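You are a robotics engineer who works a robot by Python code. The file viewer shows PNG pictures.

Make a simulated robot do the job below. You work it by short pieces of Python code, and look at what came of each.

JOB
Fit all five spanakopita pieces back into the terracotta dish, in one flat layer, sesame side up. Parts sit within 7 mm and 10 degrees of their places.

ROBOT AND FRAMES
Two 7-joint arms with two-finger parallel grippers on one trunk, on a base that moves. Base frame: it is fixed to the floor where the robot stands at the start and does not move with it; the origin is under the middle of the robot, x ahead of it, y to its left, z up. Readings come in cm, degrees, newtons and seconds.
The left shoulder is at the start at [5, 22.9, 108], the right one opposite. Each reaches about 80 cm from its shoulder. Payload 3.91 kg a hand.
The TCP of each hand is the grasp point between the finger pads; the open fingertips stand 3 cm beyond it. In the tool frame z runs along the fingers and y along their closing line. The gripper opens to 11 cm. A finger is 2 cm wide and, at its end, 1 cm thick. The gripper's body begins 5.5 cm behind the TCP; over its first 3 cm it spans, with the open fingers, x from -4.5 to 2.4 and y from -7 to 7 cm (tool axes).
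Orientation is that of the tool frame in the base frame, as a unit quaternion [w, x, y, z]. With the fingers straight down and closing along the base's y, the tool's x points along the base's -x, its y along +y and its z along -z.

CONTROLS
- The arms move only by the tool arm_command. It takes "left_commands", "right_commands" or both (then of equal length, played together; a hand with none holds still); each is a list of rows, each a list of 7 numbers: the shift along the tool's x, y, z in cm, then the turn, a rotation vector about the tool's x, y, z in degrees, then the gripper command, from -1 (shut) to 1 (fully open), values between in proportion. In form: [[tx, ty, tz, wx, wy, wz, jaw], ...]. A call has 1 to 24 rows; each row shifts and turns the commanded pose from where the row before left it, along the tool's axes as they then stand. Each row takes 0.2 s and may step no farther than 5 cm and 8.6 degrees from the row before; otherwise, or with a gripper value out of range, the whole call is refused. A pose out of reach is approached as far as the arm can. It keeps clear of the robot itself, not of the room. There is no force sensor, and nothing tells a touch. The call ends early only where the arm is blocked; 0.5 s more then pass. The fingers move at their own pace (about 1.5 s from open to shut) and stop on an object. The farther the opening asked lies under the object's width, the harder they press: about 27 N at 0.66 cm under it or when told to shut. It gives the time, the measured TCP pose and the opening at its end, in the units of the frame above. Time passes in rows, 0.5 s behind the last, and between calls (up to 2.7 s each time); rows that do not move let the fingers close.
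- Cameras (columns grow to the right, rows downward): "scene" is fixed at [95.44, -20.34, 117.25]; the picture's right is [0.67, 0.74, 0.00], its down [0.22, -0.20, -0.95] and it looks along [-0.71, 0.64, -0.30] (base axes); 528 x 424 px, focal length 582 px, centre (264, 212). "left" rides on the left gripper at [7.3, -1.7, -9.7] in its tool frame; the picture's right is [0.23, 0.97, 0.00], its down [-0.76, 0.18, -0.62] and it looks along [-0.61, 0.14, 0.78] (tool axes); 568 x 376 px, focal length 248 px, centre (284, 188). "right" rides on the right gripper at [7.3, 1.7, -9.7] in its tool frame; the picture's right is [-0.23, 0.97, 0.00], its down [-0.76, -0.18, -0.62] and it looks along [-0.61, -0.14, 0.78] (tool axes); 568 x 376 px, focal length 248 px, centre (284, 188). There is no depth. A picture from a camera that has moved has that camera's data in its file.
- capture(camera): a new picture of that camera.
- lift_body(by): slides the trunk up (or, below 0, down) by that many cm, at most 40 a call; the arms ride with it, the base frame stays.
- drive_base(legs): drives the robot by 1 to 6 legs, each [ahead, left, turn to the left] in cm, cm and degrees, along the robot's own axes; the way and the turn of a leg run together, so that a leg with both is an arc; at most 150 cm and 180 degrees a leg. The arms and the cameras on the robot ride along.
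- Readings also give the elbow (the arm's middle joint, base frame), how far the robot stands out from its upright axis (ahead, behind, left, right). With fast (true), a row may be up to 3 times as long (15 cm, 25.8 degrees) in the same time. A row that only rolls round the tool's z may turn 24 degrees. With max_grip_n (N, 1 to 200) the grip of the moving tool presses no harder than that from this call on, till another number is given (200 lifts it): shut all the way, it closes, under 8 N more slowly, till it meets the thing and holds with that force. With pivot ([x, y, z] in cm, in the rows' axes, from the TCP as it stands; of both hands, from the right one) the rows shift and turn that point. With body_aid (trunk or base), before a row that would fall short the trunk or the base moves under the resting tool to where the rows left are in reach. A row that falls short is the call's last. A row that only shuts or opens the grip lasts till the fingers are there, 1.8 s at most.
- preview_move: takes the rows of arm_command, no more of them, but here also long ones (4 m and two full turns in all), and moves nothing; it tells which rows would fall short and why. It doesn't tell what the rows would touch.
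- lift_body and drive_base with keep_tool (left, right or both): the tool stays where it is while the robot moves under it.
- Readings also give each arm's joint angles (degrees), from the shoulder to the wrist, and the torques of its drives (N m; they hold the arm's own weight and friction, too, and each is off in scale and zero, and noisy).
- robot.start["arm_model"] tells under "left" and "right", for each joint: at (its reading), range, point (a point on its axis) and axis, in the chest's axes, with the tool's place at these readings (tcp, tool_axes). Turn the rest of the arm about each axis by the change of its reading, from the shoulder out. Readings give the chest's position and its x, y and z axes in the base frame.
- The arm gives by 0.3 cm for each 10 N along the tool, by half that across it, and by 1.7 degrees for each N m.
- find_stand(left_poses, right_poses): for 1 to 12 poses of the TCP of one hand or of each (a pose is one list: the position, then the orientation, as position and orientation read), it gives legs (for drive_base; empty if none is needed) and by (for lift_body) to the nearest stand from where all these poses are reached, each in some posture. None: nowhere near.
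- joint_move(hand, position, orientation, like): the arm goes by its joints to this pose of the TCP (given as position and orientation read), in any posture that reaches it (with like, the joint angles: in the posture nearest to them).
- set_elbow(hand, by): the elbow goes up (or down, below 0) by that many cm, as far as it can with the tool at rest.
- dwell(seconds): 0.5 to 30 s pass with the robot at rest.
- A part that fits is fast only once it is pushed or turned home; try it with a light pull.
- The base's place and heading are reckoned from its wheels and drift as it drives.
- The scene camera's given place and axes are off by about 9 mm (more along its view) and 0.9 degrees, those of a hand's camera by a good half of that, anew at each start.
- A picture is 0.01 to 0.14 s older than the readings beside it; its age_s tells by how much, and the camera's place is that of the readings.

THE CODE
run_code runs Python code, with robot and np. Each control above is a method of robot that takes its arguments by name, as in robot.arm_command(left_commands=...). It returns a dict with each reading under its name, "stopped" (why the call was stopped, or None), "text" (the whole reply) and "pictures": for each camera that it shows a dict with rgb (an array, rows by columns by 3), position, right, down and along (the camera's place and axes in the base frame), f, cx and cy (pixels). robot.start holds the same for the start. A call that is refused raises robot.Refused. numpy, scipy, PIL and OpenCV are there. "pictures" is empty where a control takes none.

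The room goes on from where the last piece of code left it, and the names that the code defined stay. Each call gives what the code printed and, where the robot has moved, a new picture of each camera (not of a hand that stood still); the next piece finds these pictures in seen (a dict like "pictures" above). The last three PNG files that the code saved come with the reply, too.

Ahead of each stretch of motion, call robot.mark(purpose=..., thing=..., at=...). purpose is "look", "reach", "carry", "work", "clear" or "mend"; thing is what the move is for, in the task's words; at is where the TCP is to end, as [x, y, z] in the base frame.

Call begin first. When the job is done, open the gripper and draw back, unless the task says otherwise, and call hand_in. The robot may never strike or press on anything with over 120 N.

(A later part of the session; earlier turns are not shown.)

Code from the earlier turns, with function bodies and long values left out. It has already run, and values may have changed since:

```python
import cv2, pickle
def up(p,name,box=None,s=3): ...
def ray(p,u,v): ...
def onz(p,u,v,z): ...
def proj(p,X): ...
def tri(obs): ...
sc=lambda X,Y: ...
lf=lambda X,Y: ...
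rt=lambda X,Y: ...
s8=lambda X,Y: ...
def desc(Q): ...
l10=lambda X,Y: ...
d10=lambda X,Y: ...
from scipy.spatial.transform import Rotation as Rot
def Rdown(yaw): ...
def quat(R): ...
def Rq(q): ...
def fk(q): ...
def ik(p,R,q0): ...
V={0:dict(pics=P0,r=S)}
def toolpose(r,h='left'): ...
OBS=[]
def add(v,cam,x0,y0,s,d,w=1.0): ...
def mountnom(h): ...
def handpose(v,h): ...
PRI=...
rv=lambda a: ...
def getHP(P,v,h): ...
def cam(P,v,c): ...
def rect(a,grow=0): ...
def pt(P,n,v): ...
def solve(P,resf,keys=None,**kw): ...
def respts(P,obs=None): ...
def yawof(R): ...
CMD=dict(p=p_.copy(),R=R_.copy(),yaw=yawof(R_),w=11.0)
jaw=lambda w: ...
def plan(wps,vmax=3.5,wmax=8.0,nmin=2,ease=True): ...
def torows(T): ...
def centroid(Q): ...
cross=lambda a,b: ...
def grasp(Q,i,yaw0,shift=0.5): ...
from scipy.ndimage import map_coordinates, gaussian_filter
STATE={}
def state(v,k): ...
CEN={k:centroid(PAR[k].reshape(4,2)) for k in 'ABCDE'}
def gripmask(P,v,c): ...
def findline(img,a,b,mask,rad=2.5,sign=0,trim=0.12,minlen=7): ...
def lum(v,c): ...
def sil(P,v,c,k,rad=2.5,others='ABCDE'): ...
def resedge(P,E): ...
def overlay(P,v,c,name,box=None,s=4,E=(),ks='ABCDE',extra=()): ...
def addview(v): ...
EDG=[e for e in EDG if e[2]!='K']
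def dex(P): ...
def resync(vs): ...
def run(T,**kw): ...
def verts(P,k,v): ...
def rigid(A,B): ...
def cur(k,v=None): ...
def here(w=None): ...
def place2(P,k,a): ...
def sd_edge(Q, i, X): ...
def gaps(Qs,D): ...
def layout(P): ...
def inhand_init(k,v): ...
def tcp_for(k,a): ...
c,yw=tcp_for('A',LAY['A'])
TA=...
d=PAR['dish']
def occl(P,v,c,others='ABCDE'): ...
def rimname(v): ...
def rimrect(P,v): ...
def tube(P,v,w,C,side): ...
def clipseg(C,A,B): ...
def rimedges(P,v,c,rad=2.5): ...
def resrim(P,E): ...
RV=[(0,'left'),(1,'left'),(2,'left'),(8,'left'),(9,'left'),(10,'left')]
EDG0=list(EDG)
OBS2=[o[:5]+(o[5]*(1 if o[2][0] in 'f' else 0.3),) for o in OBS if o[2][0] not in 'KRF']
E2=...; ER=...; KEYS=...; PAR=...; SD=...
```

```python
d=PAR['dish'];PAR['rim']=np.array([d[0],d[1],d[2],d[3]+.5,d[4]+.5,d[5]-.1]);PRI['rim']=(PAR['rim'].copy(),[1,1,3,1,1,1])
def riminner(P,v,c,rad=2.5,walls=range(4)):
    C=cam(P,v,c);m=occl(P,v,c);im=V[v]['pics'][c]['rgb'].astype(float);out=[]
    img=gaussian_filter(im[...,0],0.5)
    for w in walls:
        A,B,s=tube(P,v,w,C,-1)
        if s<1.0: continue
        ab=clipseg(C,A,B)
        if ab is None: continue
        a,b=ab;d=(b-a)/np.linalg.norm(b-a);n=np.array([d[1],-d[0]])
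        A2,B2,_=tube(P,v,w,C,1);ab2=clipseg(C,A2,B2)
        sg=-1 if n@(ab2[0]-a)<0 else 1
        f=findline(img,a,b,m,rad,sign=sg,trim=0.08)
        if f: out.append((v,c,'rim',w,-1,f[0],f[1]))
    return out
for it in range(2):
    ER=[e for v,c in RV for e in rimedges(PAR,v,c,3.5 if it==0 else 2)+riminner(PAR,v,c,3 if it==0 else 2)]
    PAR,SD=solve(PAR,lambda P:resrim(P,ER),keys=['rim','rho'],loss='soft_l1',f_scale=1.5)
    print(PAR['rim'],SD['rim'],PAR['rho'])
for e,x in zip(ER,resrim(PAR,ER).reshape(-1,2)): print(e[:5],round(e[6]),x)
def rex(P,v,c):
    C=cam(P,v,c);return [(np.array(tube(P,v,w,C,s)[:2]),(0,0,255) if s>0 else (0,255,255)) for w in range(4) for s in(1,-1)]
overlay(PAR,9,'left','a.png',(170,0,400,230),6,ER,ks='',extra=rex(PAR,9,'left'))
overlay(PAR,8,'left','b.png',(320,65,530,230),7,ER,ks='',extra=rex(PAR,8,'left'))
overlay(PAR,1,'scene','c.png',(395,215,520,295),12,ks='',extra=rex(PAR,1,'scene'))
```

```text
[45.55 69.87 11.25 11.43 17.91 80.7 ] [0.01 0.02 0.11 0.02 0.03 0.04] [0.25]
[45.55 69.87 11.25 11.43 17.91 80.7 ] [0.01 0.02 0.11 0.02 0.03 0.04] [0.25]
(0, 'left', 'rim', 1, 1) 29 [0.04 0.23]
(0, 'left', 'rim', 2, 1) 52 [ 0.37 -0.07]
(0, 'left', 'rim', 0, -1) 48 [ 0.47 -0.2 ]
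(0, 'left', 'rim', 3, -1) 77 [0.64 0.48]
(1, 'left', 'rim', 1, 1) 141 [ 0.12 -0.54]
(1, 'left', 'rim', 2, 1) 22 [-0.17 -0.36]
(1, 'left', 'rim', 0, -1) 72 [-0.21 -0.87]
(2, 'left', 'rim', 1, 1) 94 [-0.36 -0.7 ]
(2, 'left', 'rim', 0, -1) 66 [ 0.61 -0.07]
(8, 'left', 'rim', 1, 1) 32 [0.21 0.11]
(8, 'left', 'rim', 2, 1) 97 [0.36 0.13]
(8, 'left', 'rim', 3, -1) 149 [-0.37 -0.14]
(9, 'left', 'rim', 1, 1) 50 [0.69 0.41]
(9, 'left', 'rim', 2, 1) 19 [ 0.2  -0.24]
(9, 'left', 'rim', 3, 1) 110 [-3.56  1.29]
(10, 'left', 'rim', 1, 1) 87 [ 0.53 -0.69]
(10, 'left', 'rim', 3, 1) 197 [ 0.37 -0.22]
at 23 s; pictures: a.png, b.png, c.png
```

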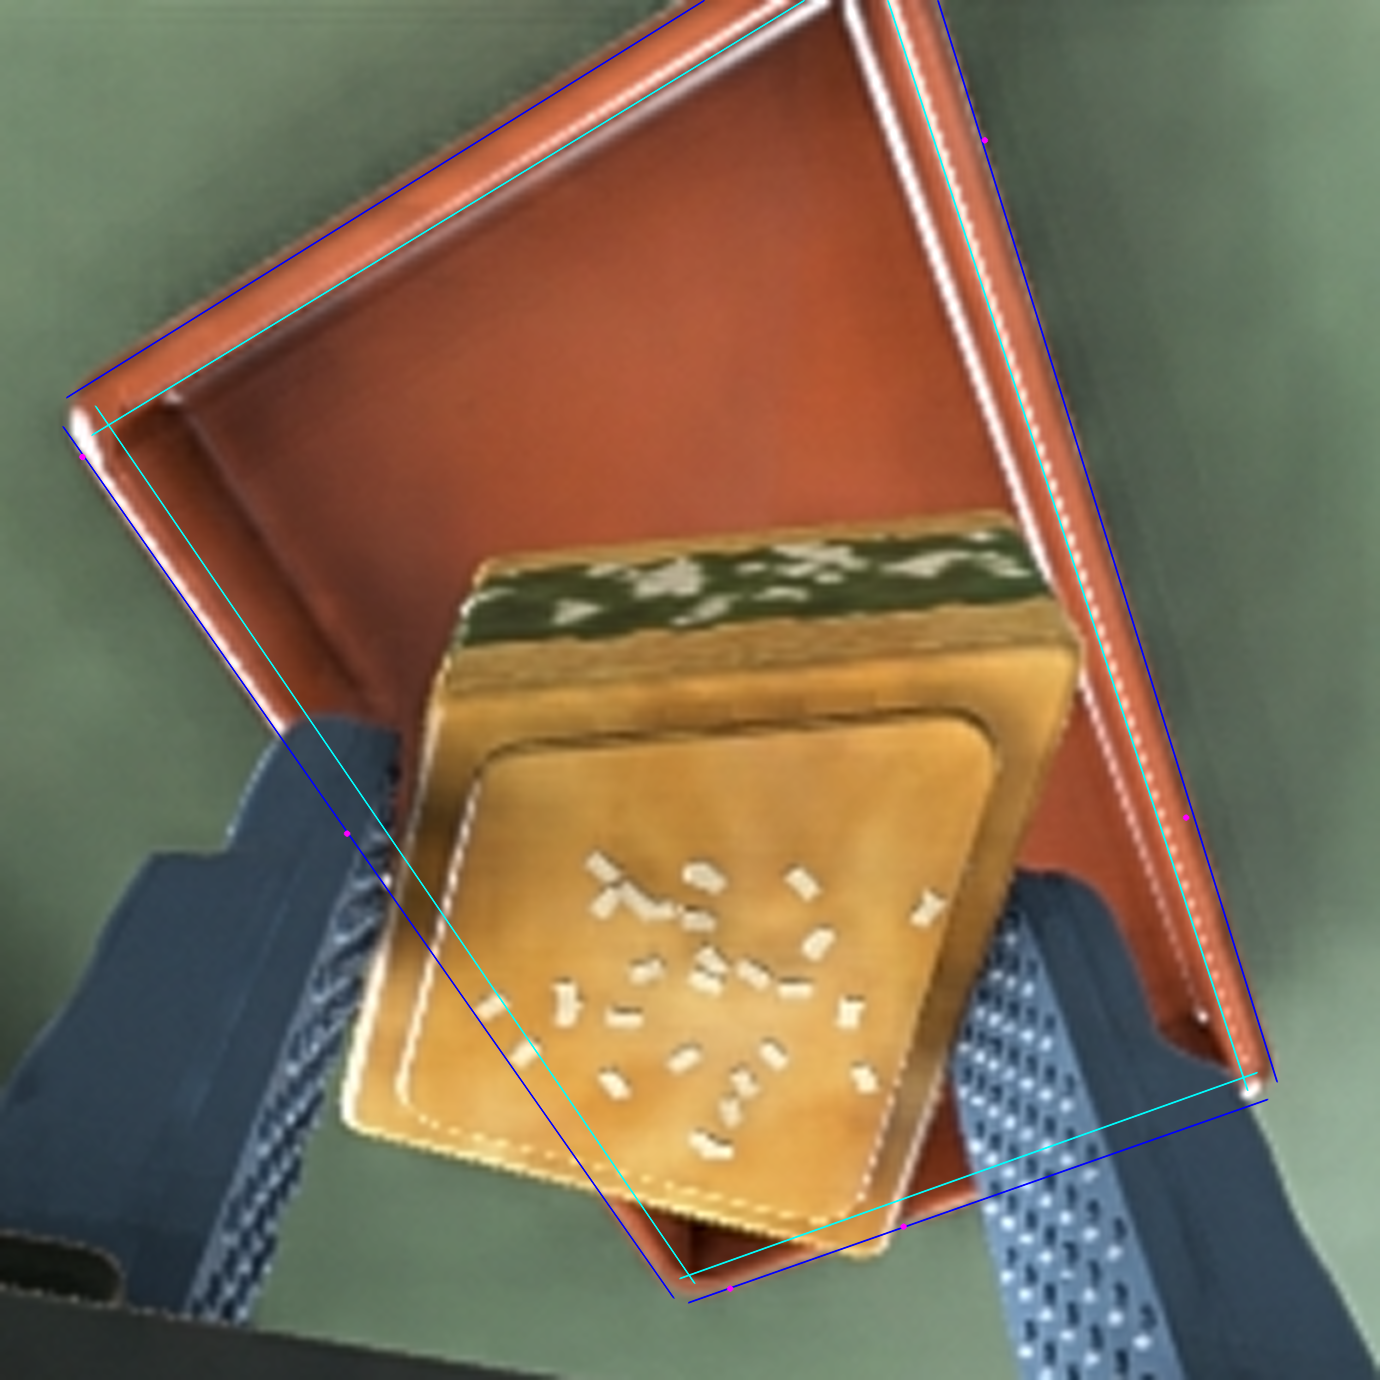

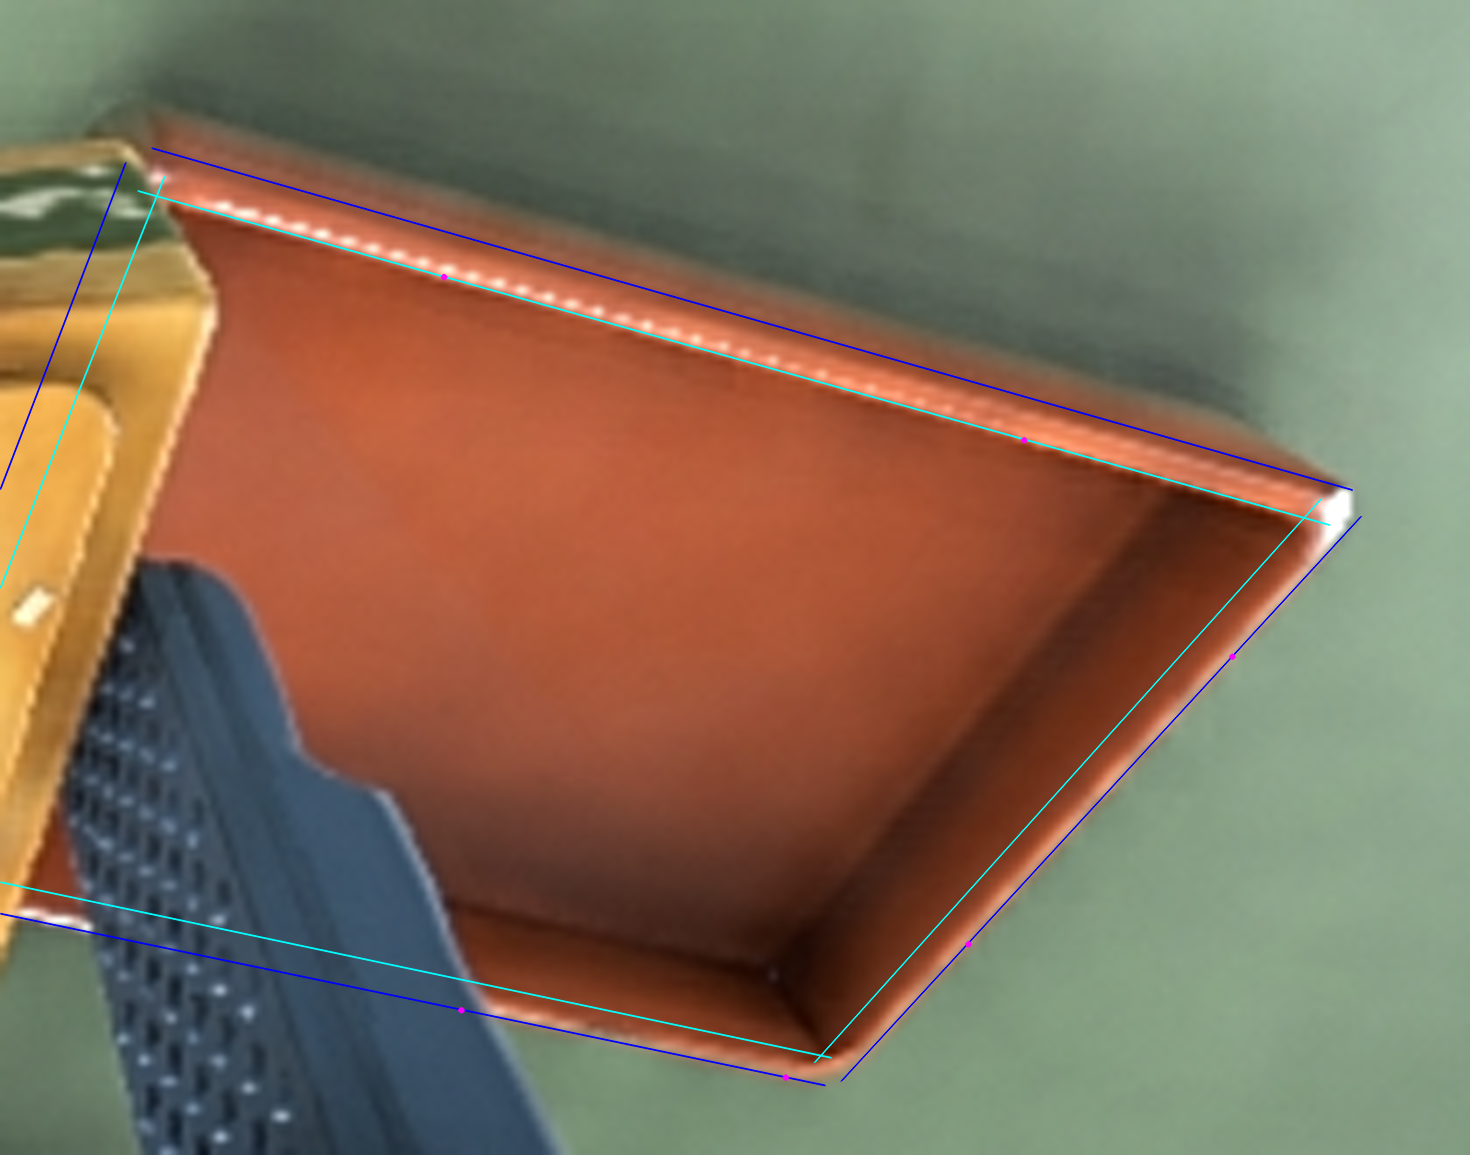

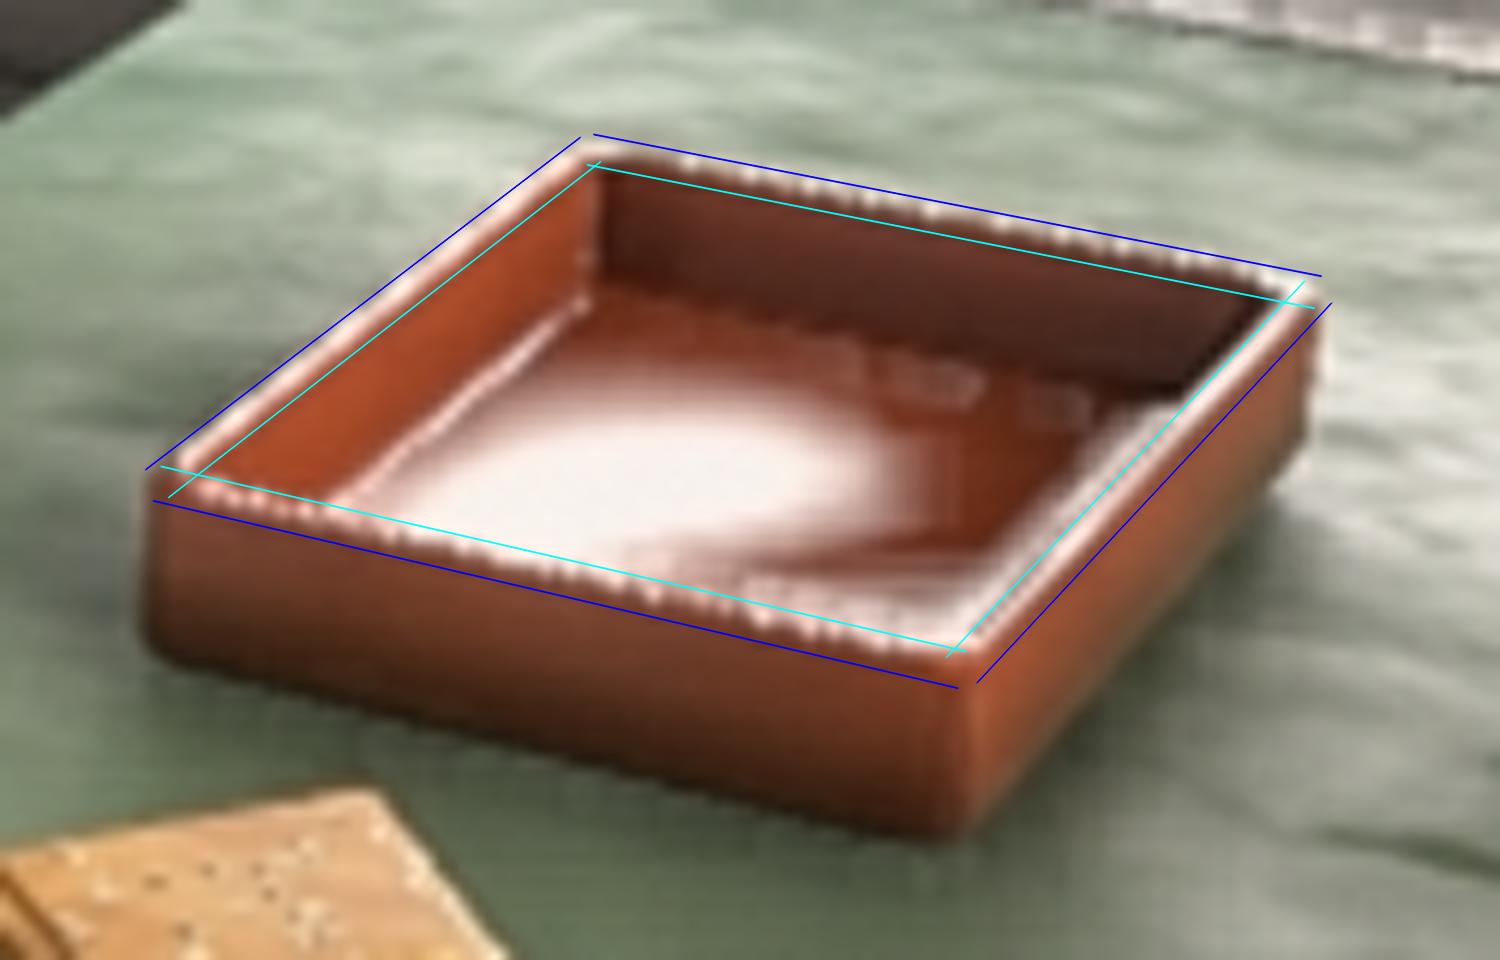

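```python
print(tri([(cam(PAR,9,'left'),170+1203/6,1017/6),(cam(PAR,1,'scene'),395+585/12,215+303/12)]))
print(tri([(cam(PAR,9,'left'),170+175/6,398/6),(cam(PAR,1,'left'),305+290/8,612/8),(cam(PAR,2,'left'),365+545/9,490/9)]))
a=PAR['rim'];PAR['dish']=np.array([a[0],a[1],a[2],a[3]-.53,a[4]-.53,80.9,78.4])
LAY,g0,gg=layout(PAR);print(LAY,g0,gg)
Rd=rv([0,0,PAR['dish'][2]])[:2,:2]
tgt=LAY['A'].copy();tgt[:2]+=Rd@[0.03,0.06]
c,yw=tcp_for('A',tgt);print(c,yw,CMD)
def lasterr():
    v=max(V);p,R=handpose(v,'left');return p-V[v]['cmd'][:3],np.degrees(Rot.from_matrix(R@Rdown(V[v]['cmd'][3]).T).as_rotvec())
e,er=lasterr();c=c-0.7*e[:2];yw=yw-0.5*er[2]
r=run([(*c,87.4,yw,0),(*c,86.4,yw,0),(*c,85.4,yw,0),(*c,84.6,yw,0),(*c,84.1,yw,0),(*c,83.92,yw,0)])
overlay(PAR,11,'left','a.png',(170,0,450,240),6,ks='A',extra=dex(PAR))
overlay(PAR,11,'scene','b.png',(395,200,528,295),11,ks='A',extra=dex(PAR))
```

```text
(array([38.45, 77.65, 78.09]), [array([ 0.8, -0.8]), array([ 0.7, -0.1])])
(array([51.91, 62.6 , 79.62]), [array([1.5, 1.6]), array([-0.1, -1.5]), array([-0.6,  3.1])])
{'A': array([ 46.54,  75.66, 178.49]), 'B': array([43.26, 69.59, 33.4 ]), 'C': array([ 46.43,  63.94, -20.62]), 'D': array([48.84, 69.66,  0.5 ]), 'E': array([41.87, 75.14, 53.89])} [0.19 0.4  0.33] {'CB': array([0.17, 0.21]), 'CD': array([0.18, 0.2 ]), 'BD': array([0.17, 0.21]), 'BE': array([0.2 , 0.18]), 'DA': array([0.16, 0.21]), 'AE': array([0.17, 0.19]), 'Cw0': array([0.39, 0.41]), 'Cw1': array([0.34, 0.33]), 'Cw3': array([0.33, 0.34]), 'Dw1': array([0.34, 0.34]), 'Aw1': array([0.33, 0.32]), 'Aw2': array([0.41, 0.38]), 'Ew2': array([0.41, 0.4 ]), 'Ew3': array([0.31, 0.33]), 'Bw3': array([0.35, 0.32])}
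[46.88 75.42] 105.67742431570856 {'p': array([46.78, 75.47, 88.2 ]), 'R': array([[ 0.28, -0.96,  0.  ],
       [-0.96, -0.28,  0.  ],
       [ 0.  ,  0.  , -1.  ]]), 'yaw': np.float64(106.0683393130102), 'w': np.float64(0.0)}
view 11 rows 6 stopped None pos [46.91 75.58 84.19] err [0.08 0.17 0.27] rot err [ 0.36 -0.2   0.34] w 5.61
  joints [23.6, 115.3, -63.1, 89.0, 118.4, -56.4, 98.1] elbow [21.88, 70.15, 118.92] chest [2.66, 22.07, 107.88] tq [0.93, 11.19, 4.01, -1.35, -0.06, 0.1, 0.1]
at 24 s; pictures: scene, left, a.png, b.png
```

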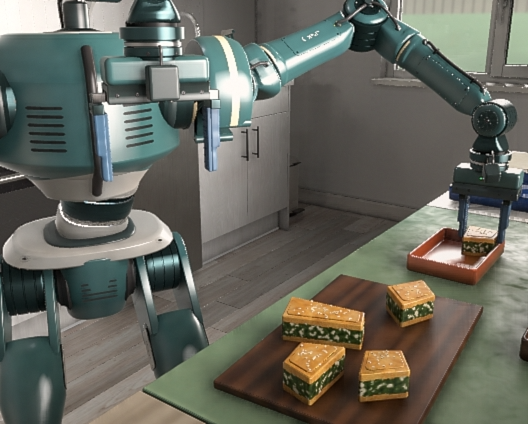

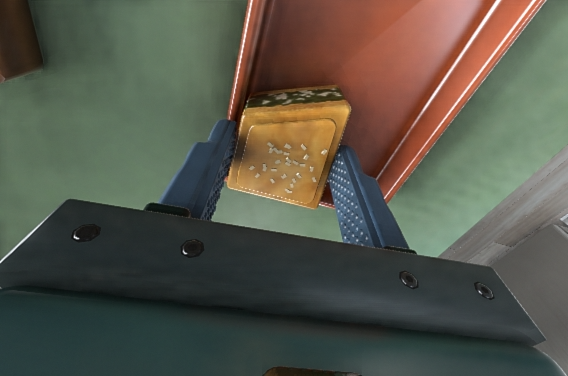

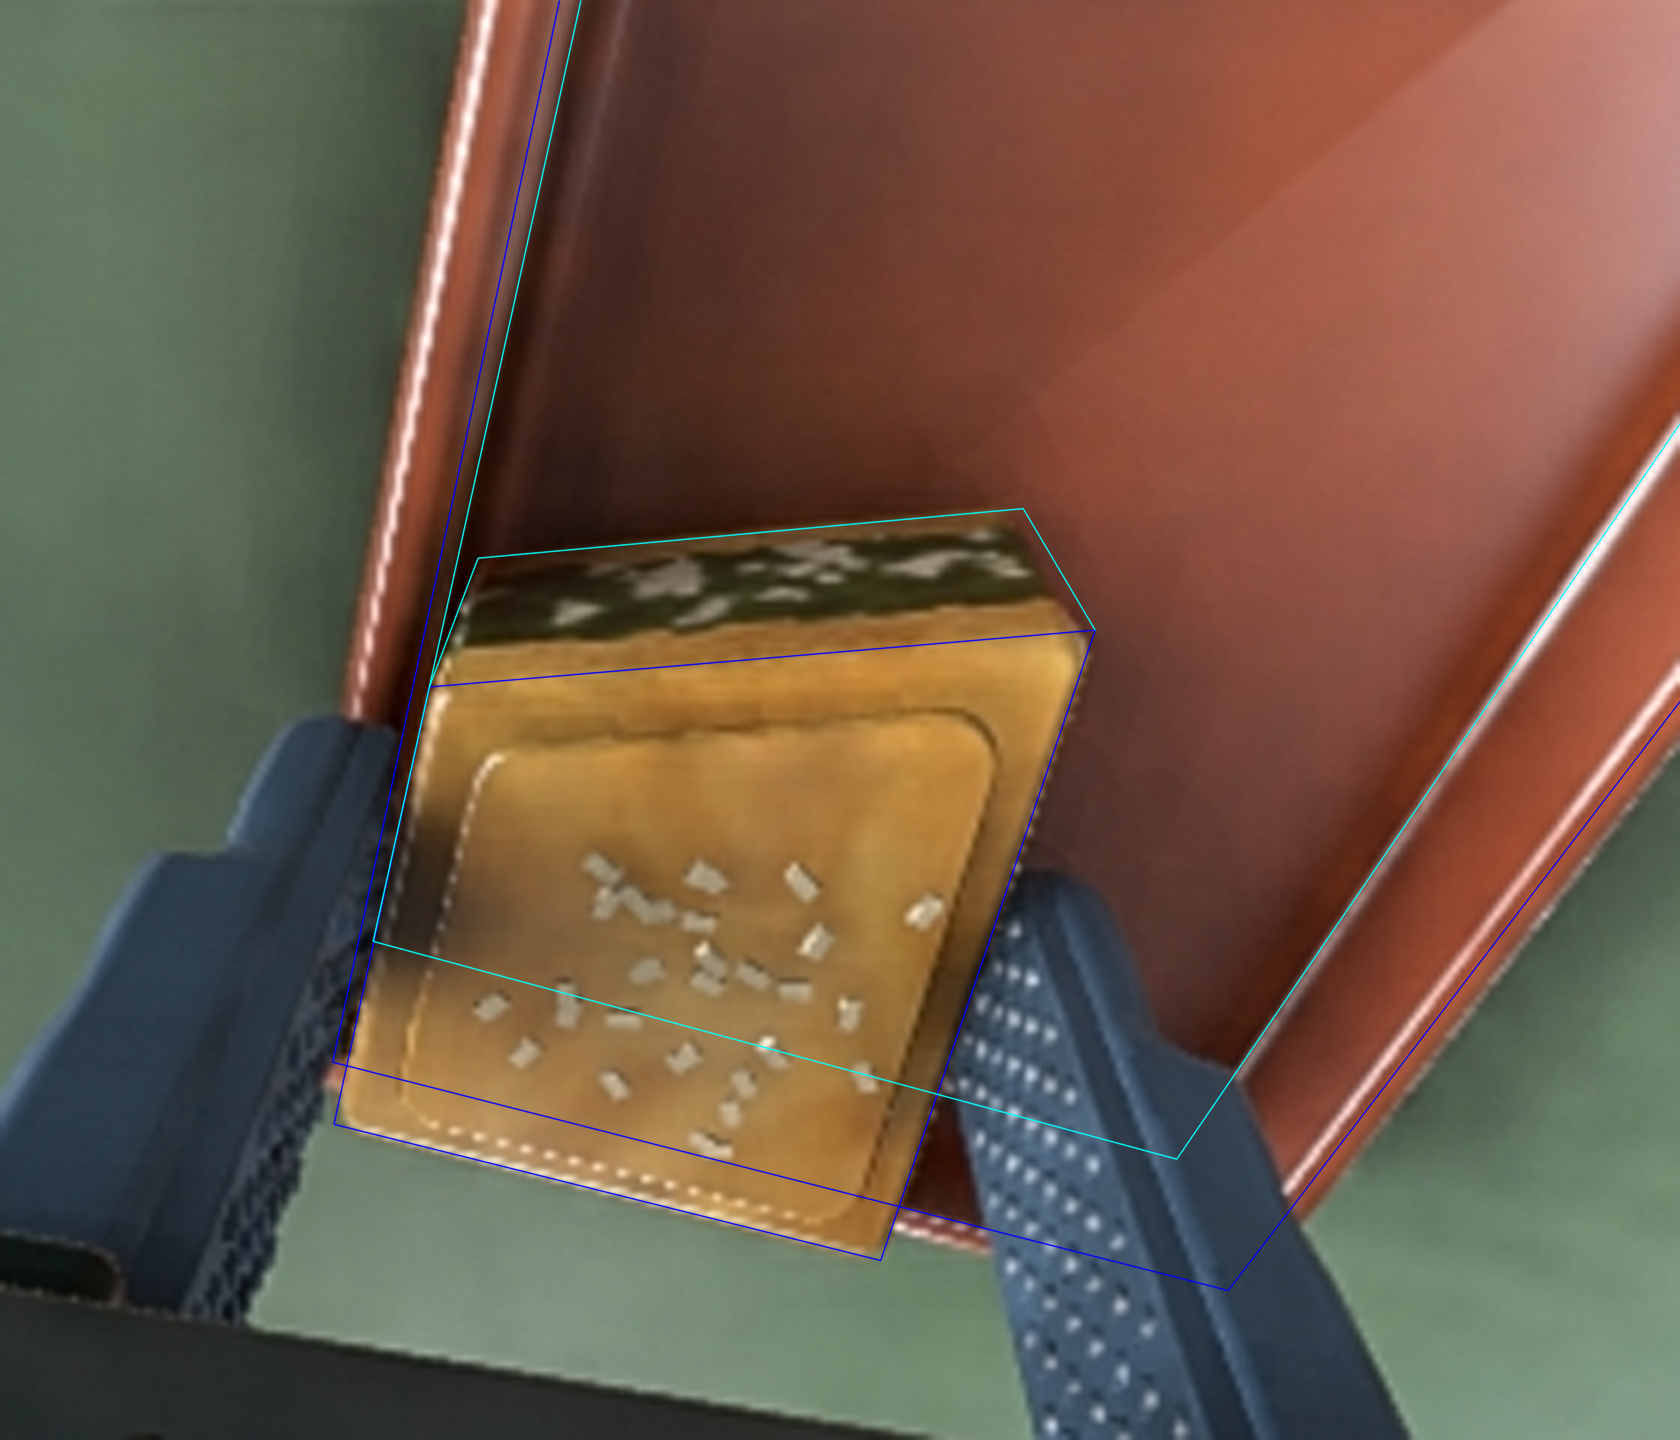

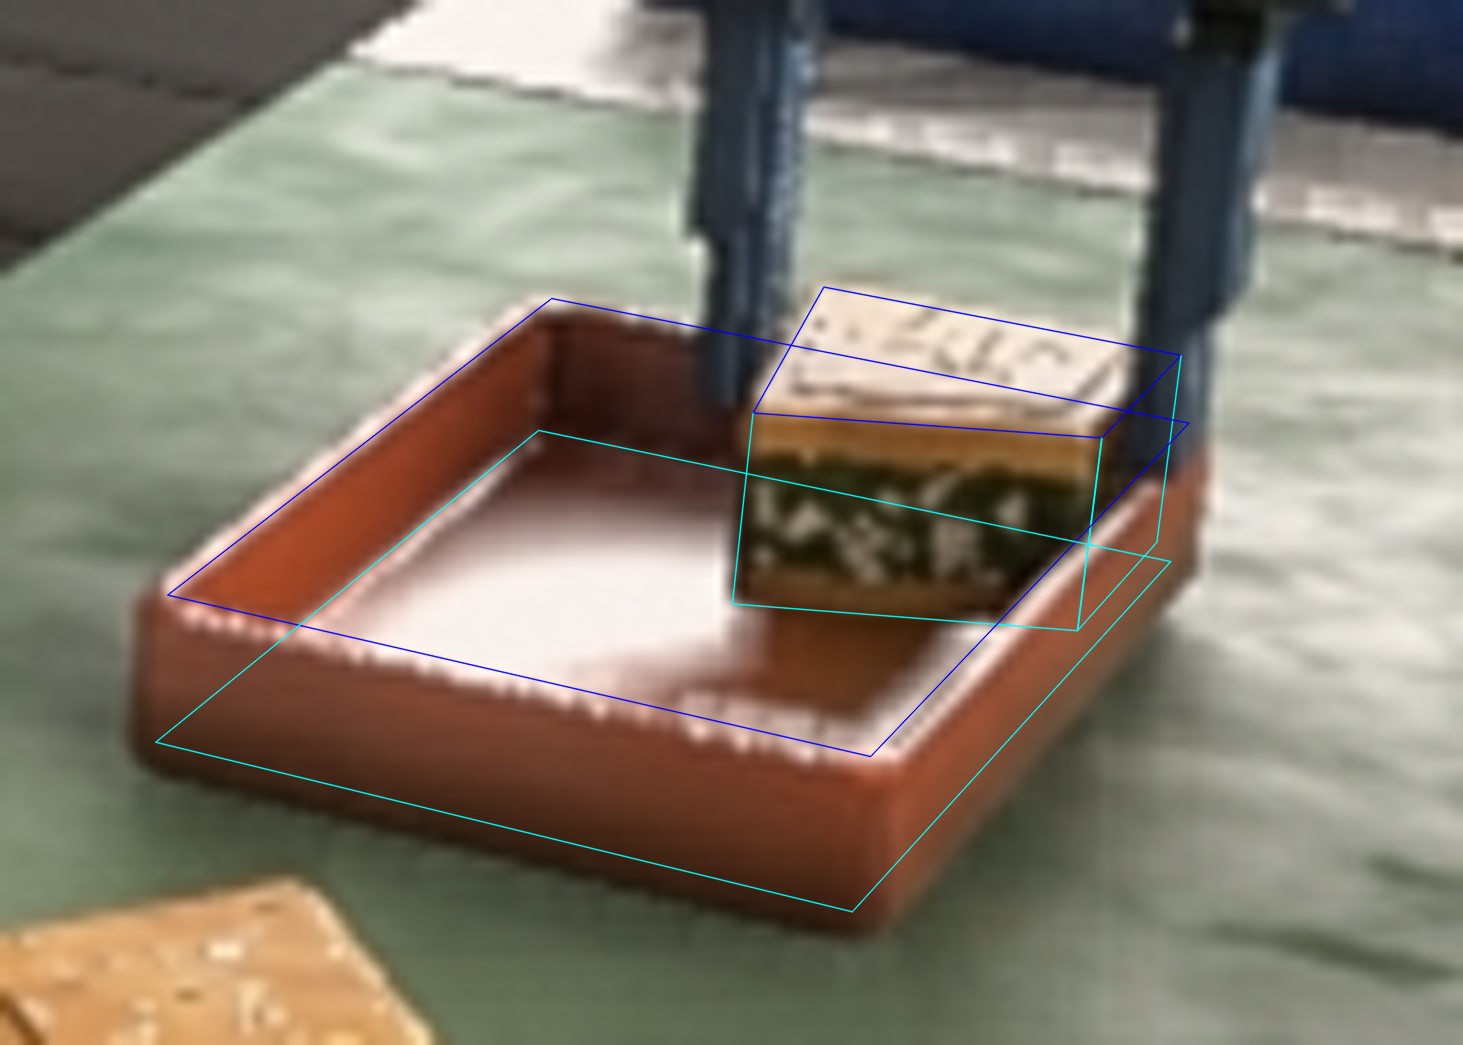

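```python
x,y=CMD['p'][:2];yw=CMD['yaw']
robot.mark(purpose="clear",thing="spanakopita piece (large corner piece)",at=[float(x),float(y),88.5])
def placed(k,v):
    X=verts(PAR,k,v-1)[:4,:2];PAR['d'+k]=rigid(PAR[k].reshape(4,2)-CEN[k],X);PRI['d'+k]=(PAR['d'+k].copy(),[1,1,10]);STATE[k].append((v,'d'+k))
r=run([(x,y,84.08,yw,0),(x,y,84.08,yw,7.0),(x,y,85.2,yw,7.0),(x,y,87.2,yw,7.0),(x,y,88.5,yw,7.0)])
placed('A',12);PAR['dish'][6]=78.6;print(PAR['dA'],LAY['A'])
overlay(PAR,12,'left','a.png',(170,0,450,240),6,ks='A',extra=dex(PAR))
overlay(PAR,12,'scene','b.png',(395,200,528,295),11,ks='A',extra=dex(PAR))
```

```text
view 12 rows 5 stopped None pos [46.97 75.59 88.58] err [0.13 0.19 0.08] rot err [0.03 0.19 0.32] w 7.03
  joints [25.0, 119.2, -59.8, 89.3, 120.4, -62.4, 97.1] elbow [20.59, 69.61, 120.8] chest [2.69, 22.09, 107.87] tq [1.96, 12.36, 5.22, -2.86, -0.03, 0.02, 0.03]
[ 46.61  75.9  178.68] [ 46.54  75.66 178.49]
at 26 s; pictures: scene, left, a.png, b.png
```

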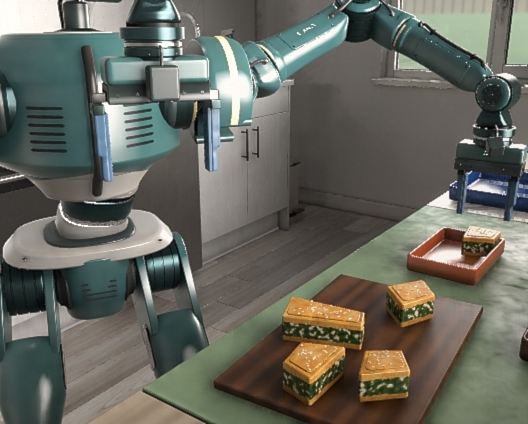

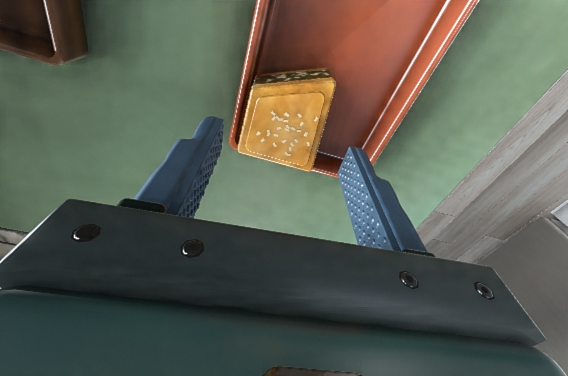

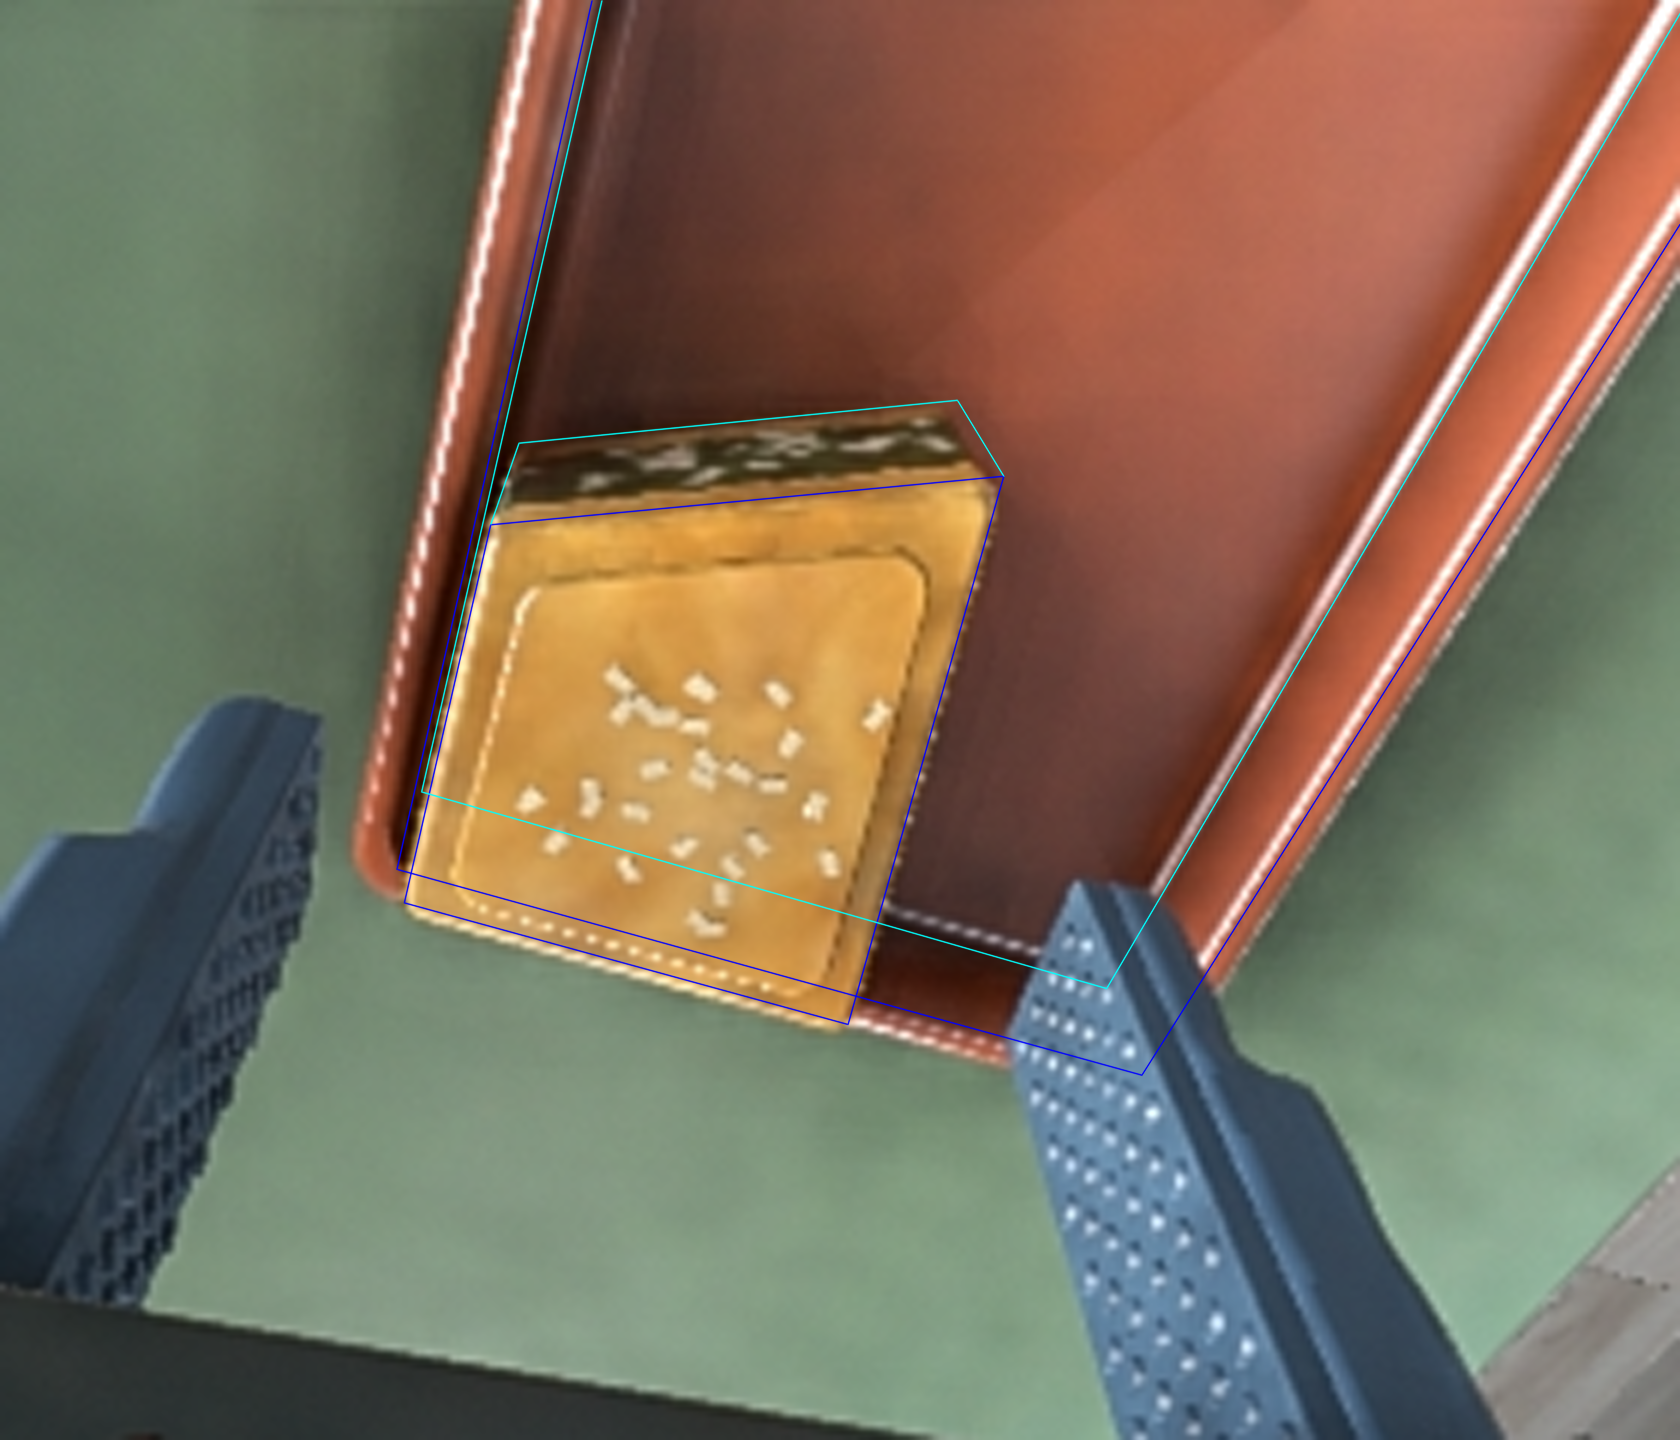

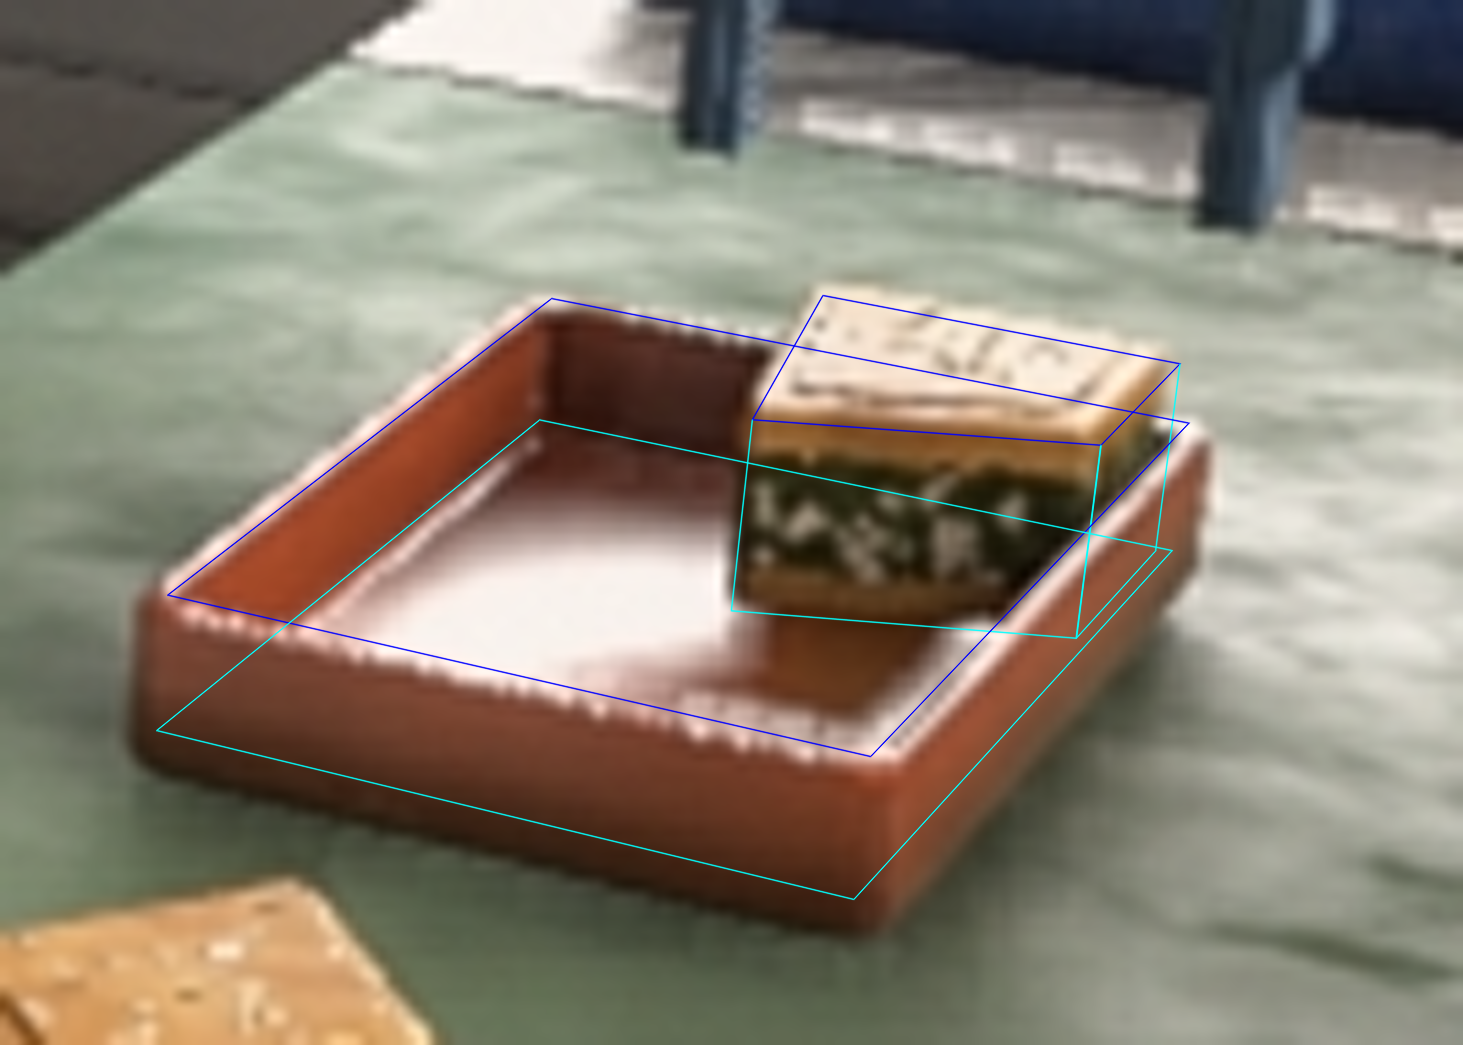

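```python
PAR['dish'][6]=78.74
resync([8,9,10,12])
gC=grasp(cur('C')[:4,:2],0,25,shift=0.85);print(gC)
robot.mark(purpose="reach",thing="spanakopita piece (long piece)",at=[float(gC[0][0]),float(gC[0][1]),84.75])
T=plan([(47.8,53,91.5,64,6.9),(*gC[0],88.3,gC[1],6.9)],vmax=4.2,wmax=8.3);T[:,4]=7.0
print(robot.preview_move(left_commands=torows(T))['text'])
r=run(T)
overlay(PAR,13,'left','a.png',(100,0,500,240),4,ks='ABCDE')
```

```text
resync [0.1  0.04 0.12]
(array([48.78, 30.87]), np.float64(25.49429186033193), np.float64(4.847588390257782), [np.float64(5.2673389448539165), np.float64(4.562540491165721)])
every row is in reach
view 13 rows 12 stopped None pos [48.87 30.72 88.12] err [ 0.08 -0.15 -0.18] rot err [-0.03  0.29 -0.1 ] w 7.03
  joints [-46.2, 137.3, 32.4, 116.9, 110.9, -56.8, 97.5] elbow [39.48, 54.59, 122.81] chest [2.68, 22.09, 107.89] tq [9.9, 2.72, 5.29, -1.92, 0.06, -0.03, 0.0]
at 29 s; pictures: scene, left, a.png
```

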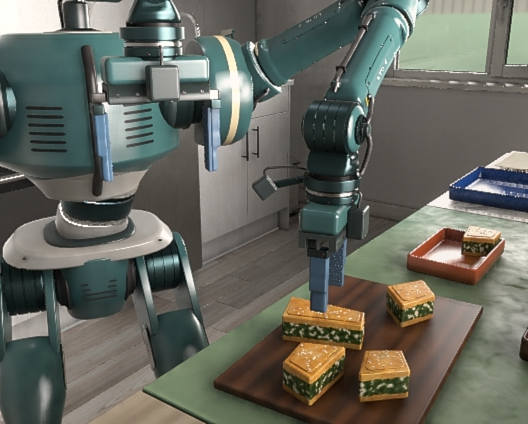

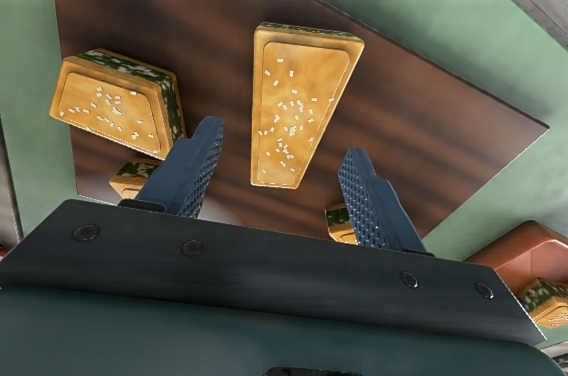

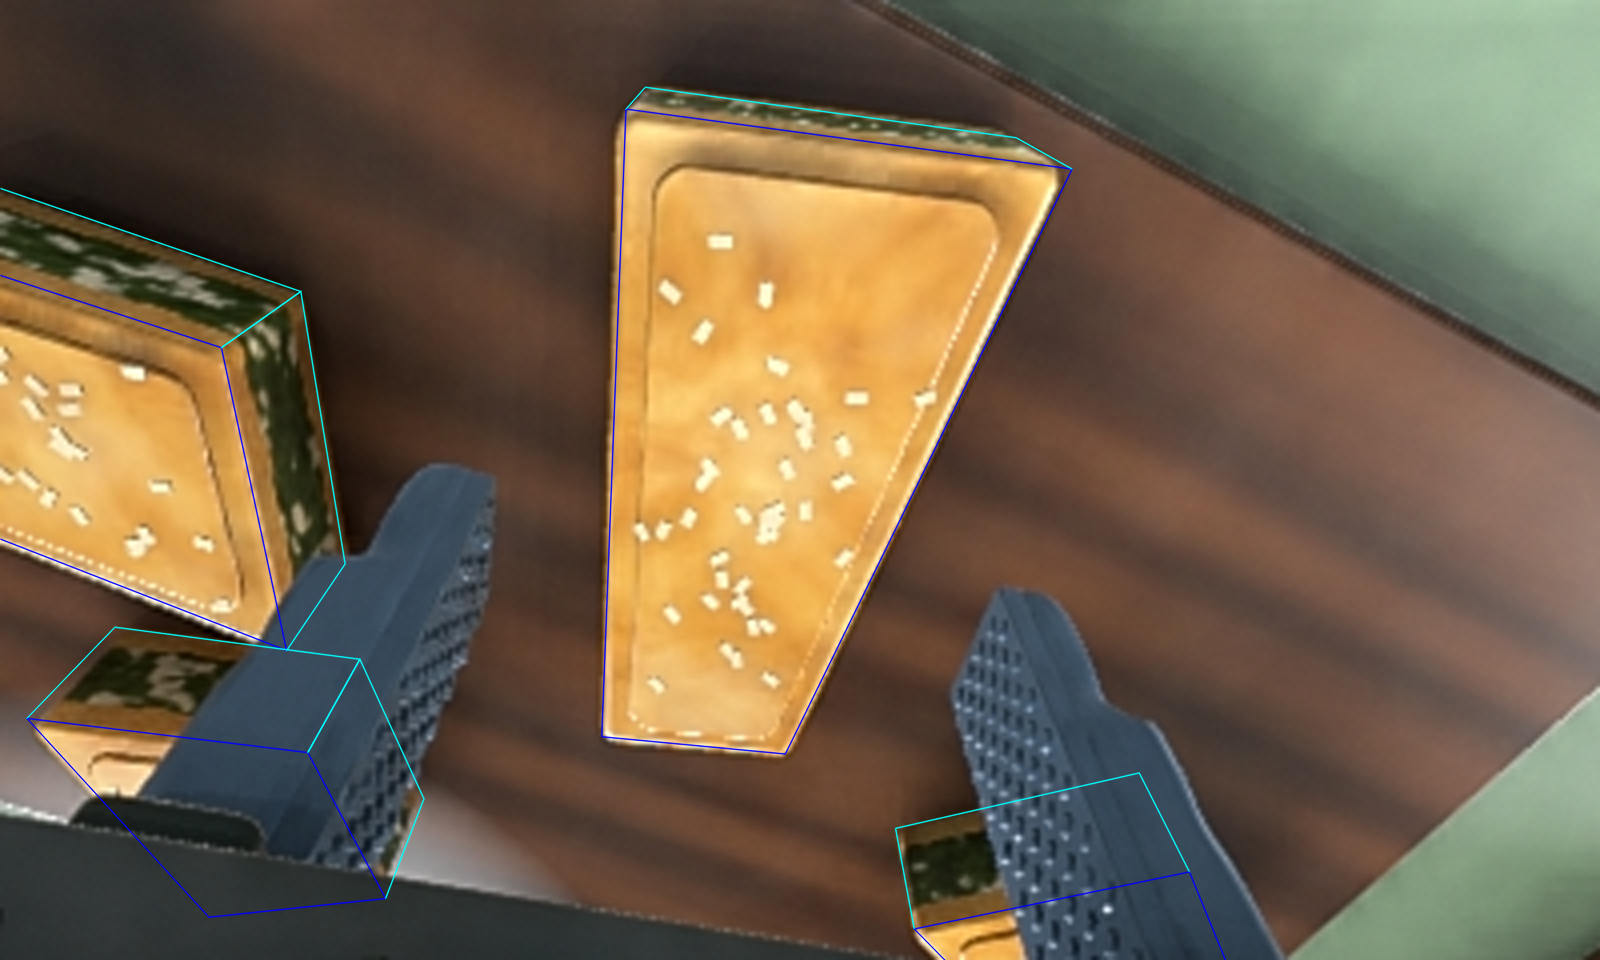

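```python
EALL=EDG0+E2
ER=[e for e in ER if e[:4]!=(9,'left','rim',3)]
def refit(vcs,ks='ABCDE',rim=False,full=True):
    global PAR,SD,EALL,ER
    En=[e for v,c in vcs for k in ks for e in sil(PAR,v,c,k,rad=2.5)]
    Rn=[e for v,c in vcs if c=='left' for e in rimedges(PAR,v,c,2.5)+riminner(PAR,v,c,2)] if rim else []
    EALL=[e for e in EALL if not(e[:2] in vcs and e[2] in ks)]+En
    if rim: ER=[e for e in ER if e[:2] not in vcs]+Rn
    used={'n%s%s'%e[:2] for e in EALL+ER}
    keys=[k for k in PAR if k not in('board','zt','dish') and (k[0]!='n' or k in used)]
    if not full: keys=[k for k in keys if k[0] in 'bhdABCDE' and k!='bias' or k in['n%s%s'%x for x in vcs] or k.startswith('rim')]
    PAR,SD=solve(PAR,lambda P:np.r_[respts(P,OBS2),resedge(P,EALL),resrim(P,ER)],keys=keys,loss='soft_l1',f_scale=1.5,max_nfev=6)
    if En: print([(e[:5],np.round(x,1).tolist()) for e,x in zip(En,resedge(PAR,En).reshape(-1,2)) if np.abs(x).max()>1.5],len(En))
    if Rn: print([(e[:5],np.round(x,1).tolist()) for e,x in zip(Rn,resrim(PAR,Rn).reshape(-1,2))])
    return En+Rn
En=refit([(13,'left')],'BCDE')
for k in 'BCDE': print(k,PAR['b1'+k],*desc(PAR[k].reshape(4,2)))
print(PAR['left'],PAR['z'],PAR['rim'])
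gC=grasp(cur('C')[:4,:2],0,25,shift=0.85);print(gC)
e,er=lasterr();x,y=gC[0]-0.6*e[:2];yw=gC[1];zg=PAR['z'][1]+3-0.9
r=run([(x,y,87.2,yw,7),(x,y,85.8,yw,7),(x,y,zg,yw,7)])
```

```text
[((13, 'left', 'C', np.int32(4), np.int32(7)), [-0.4, -1.5])] 11
B [52.63 44.45  0.8 ] L [5.97 5.91 5.23 6.14] ang [102.   69.7 115.4  72.9] area 31.9 dir [ -34.5   75.8  140.4 -112.5]
C [48.19 30.45  0.06] L [10.26  3.57 10.53  5.95] ang [ 89.8  90.2 102.8  77.2] area 48.9 dir [  32.2  122.  -160.8  -58. ]
D [54.79 21.55  0.22] L [4.3  7.74 5.31 4.79] ang [111.   77.4  67.1 104.5] area 28.6 dir [  -2.   100.6 -146.5  -71. ]
E [60.9  26.67 -0.14] L [5.76 4.11 4.12 5.21] ang [ 63.5  98.8  89.6 108.1] area 21.9 dir [  56.   137.1 -132.4  -60.5]
[-0.45  0.07  0.02  0.44 -0.31 -0.15] [79.28 82.66] [45.55 69.87 11.27 11.44 17.9  80.69]
(array([48.78, 30.82]), np.float64(25.771594746017573), np.float64(4.8542440518270435), [np.float64(5.29152626778425), np.float64(4.578597486690309)])
view 14 rows 3 stopped None pos [48.79 30.86 84.6 ] err [ 0.06 -0.05 -0.16] rot err [ 0.03  0.16 -0.28] w 7.03
  joints [-50.7, 138.8, 30.6, 116.5, 106.8, -51.9, 100.0] elbow [40.92, 53.52, 121.68] chest [2.68, 22.09, 107.89] tq [10.59, 2.26, 4.79, -1.12, -0.09, 0.1, 0.09]
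at 30 s; pictures: scene, left
```

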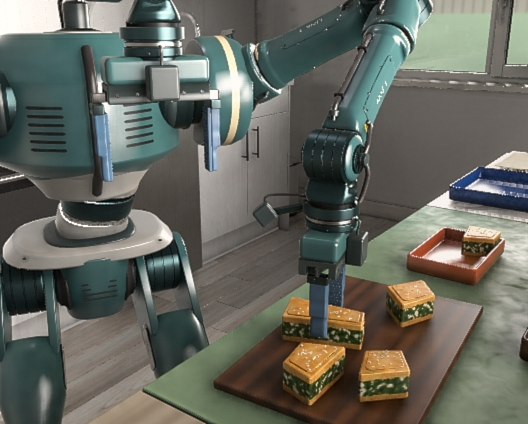

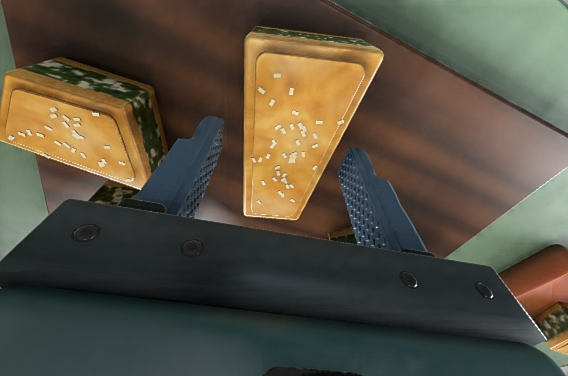

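```python
r=run([here(0)],max_grip_n=10)
inhand_init('C',15)
overlay(PAR,15,'left','a.png',(170,0,450,240),6,ks='C')
```

```text
view 15 rows 1 stopped None pos [48.82 30.87 84.73] err [ 0.09 -0.05 -0.03] rot err [-0.05  0.19  0.18] w 4.87
  joints [-50.6, 138.8, 30.6, 116.6, 106.9, -51.9, 100.3] elbow [40.98, 53.31, 121.6] chest [2.68, 22.09, 107.89] tq [10.39, 2.8, 4.81, -1.42, -0.03, 0.06, 0.03]
at 32 s; pictures: scene, left, a.png
```

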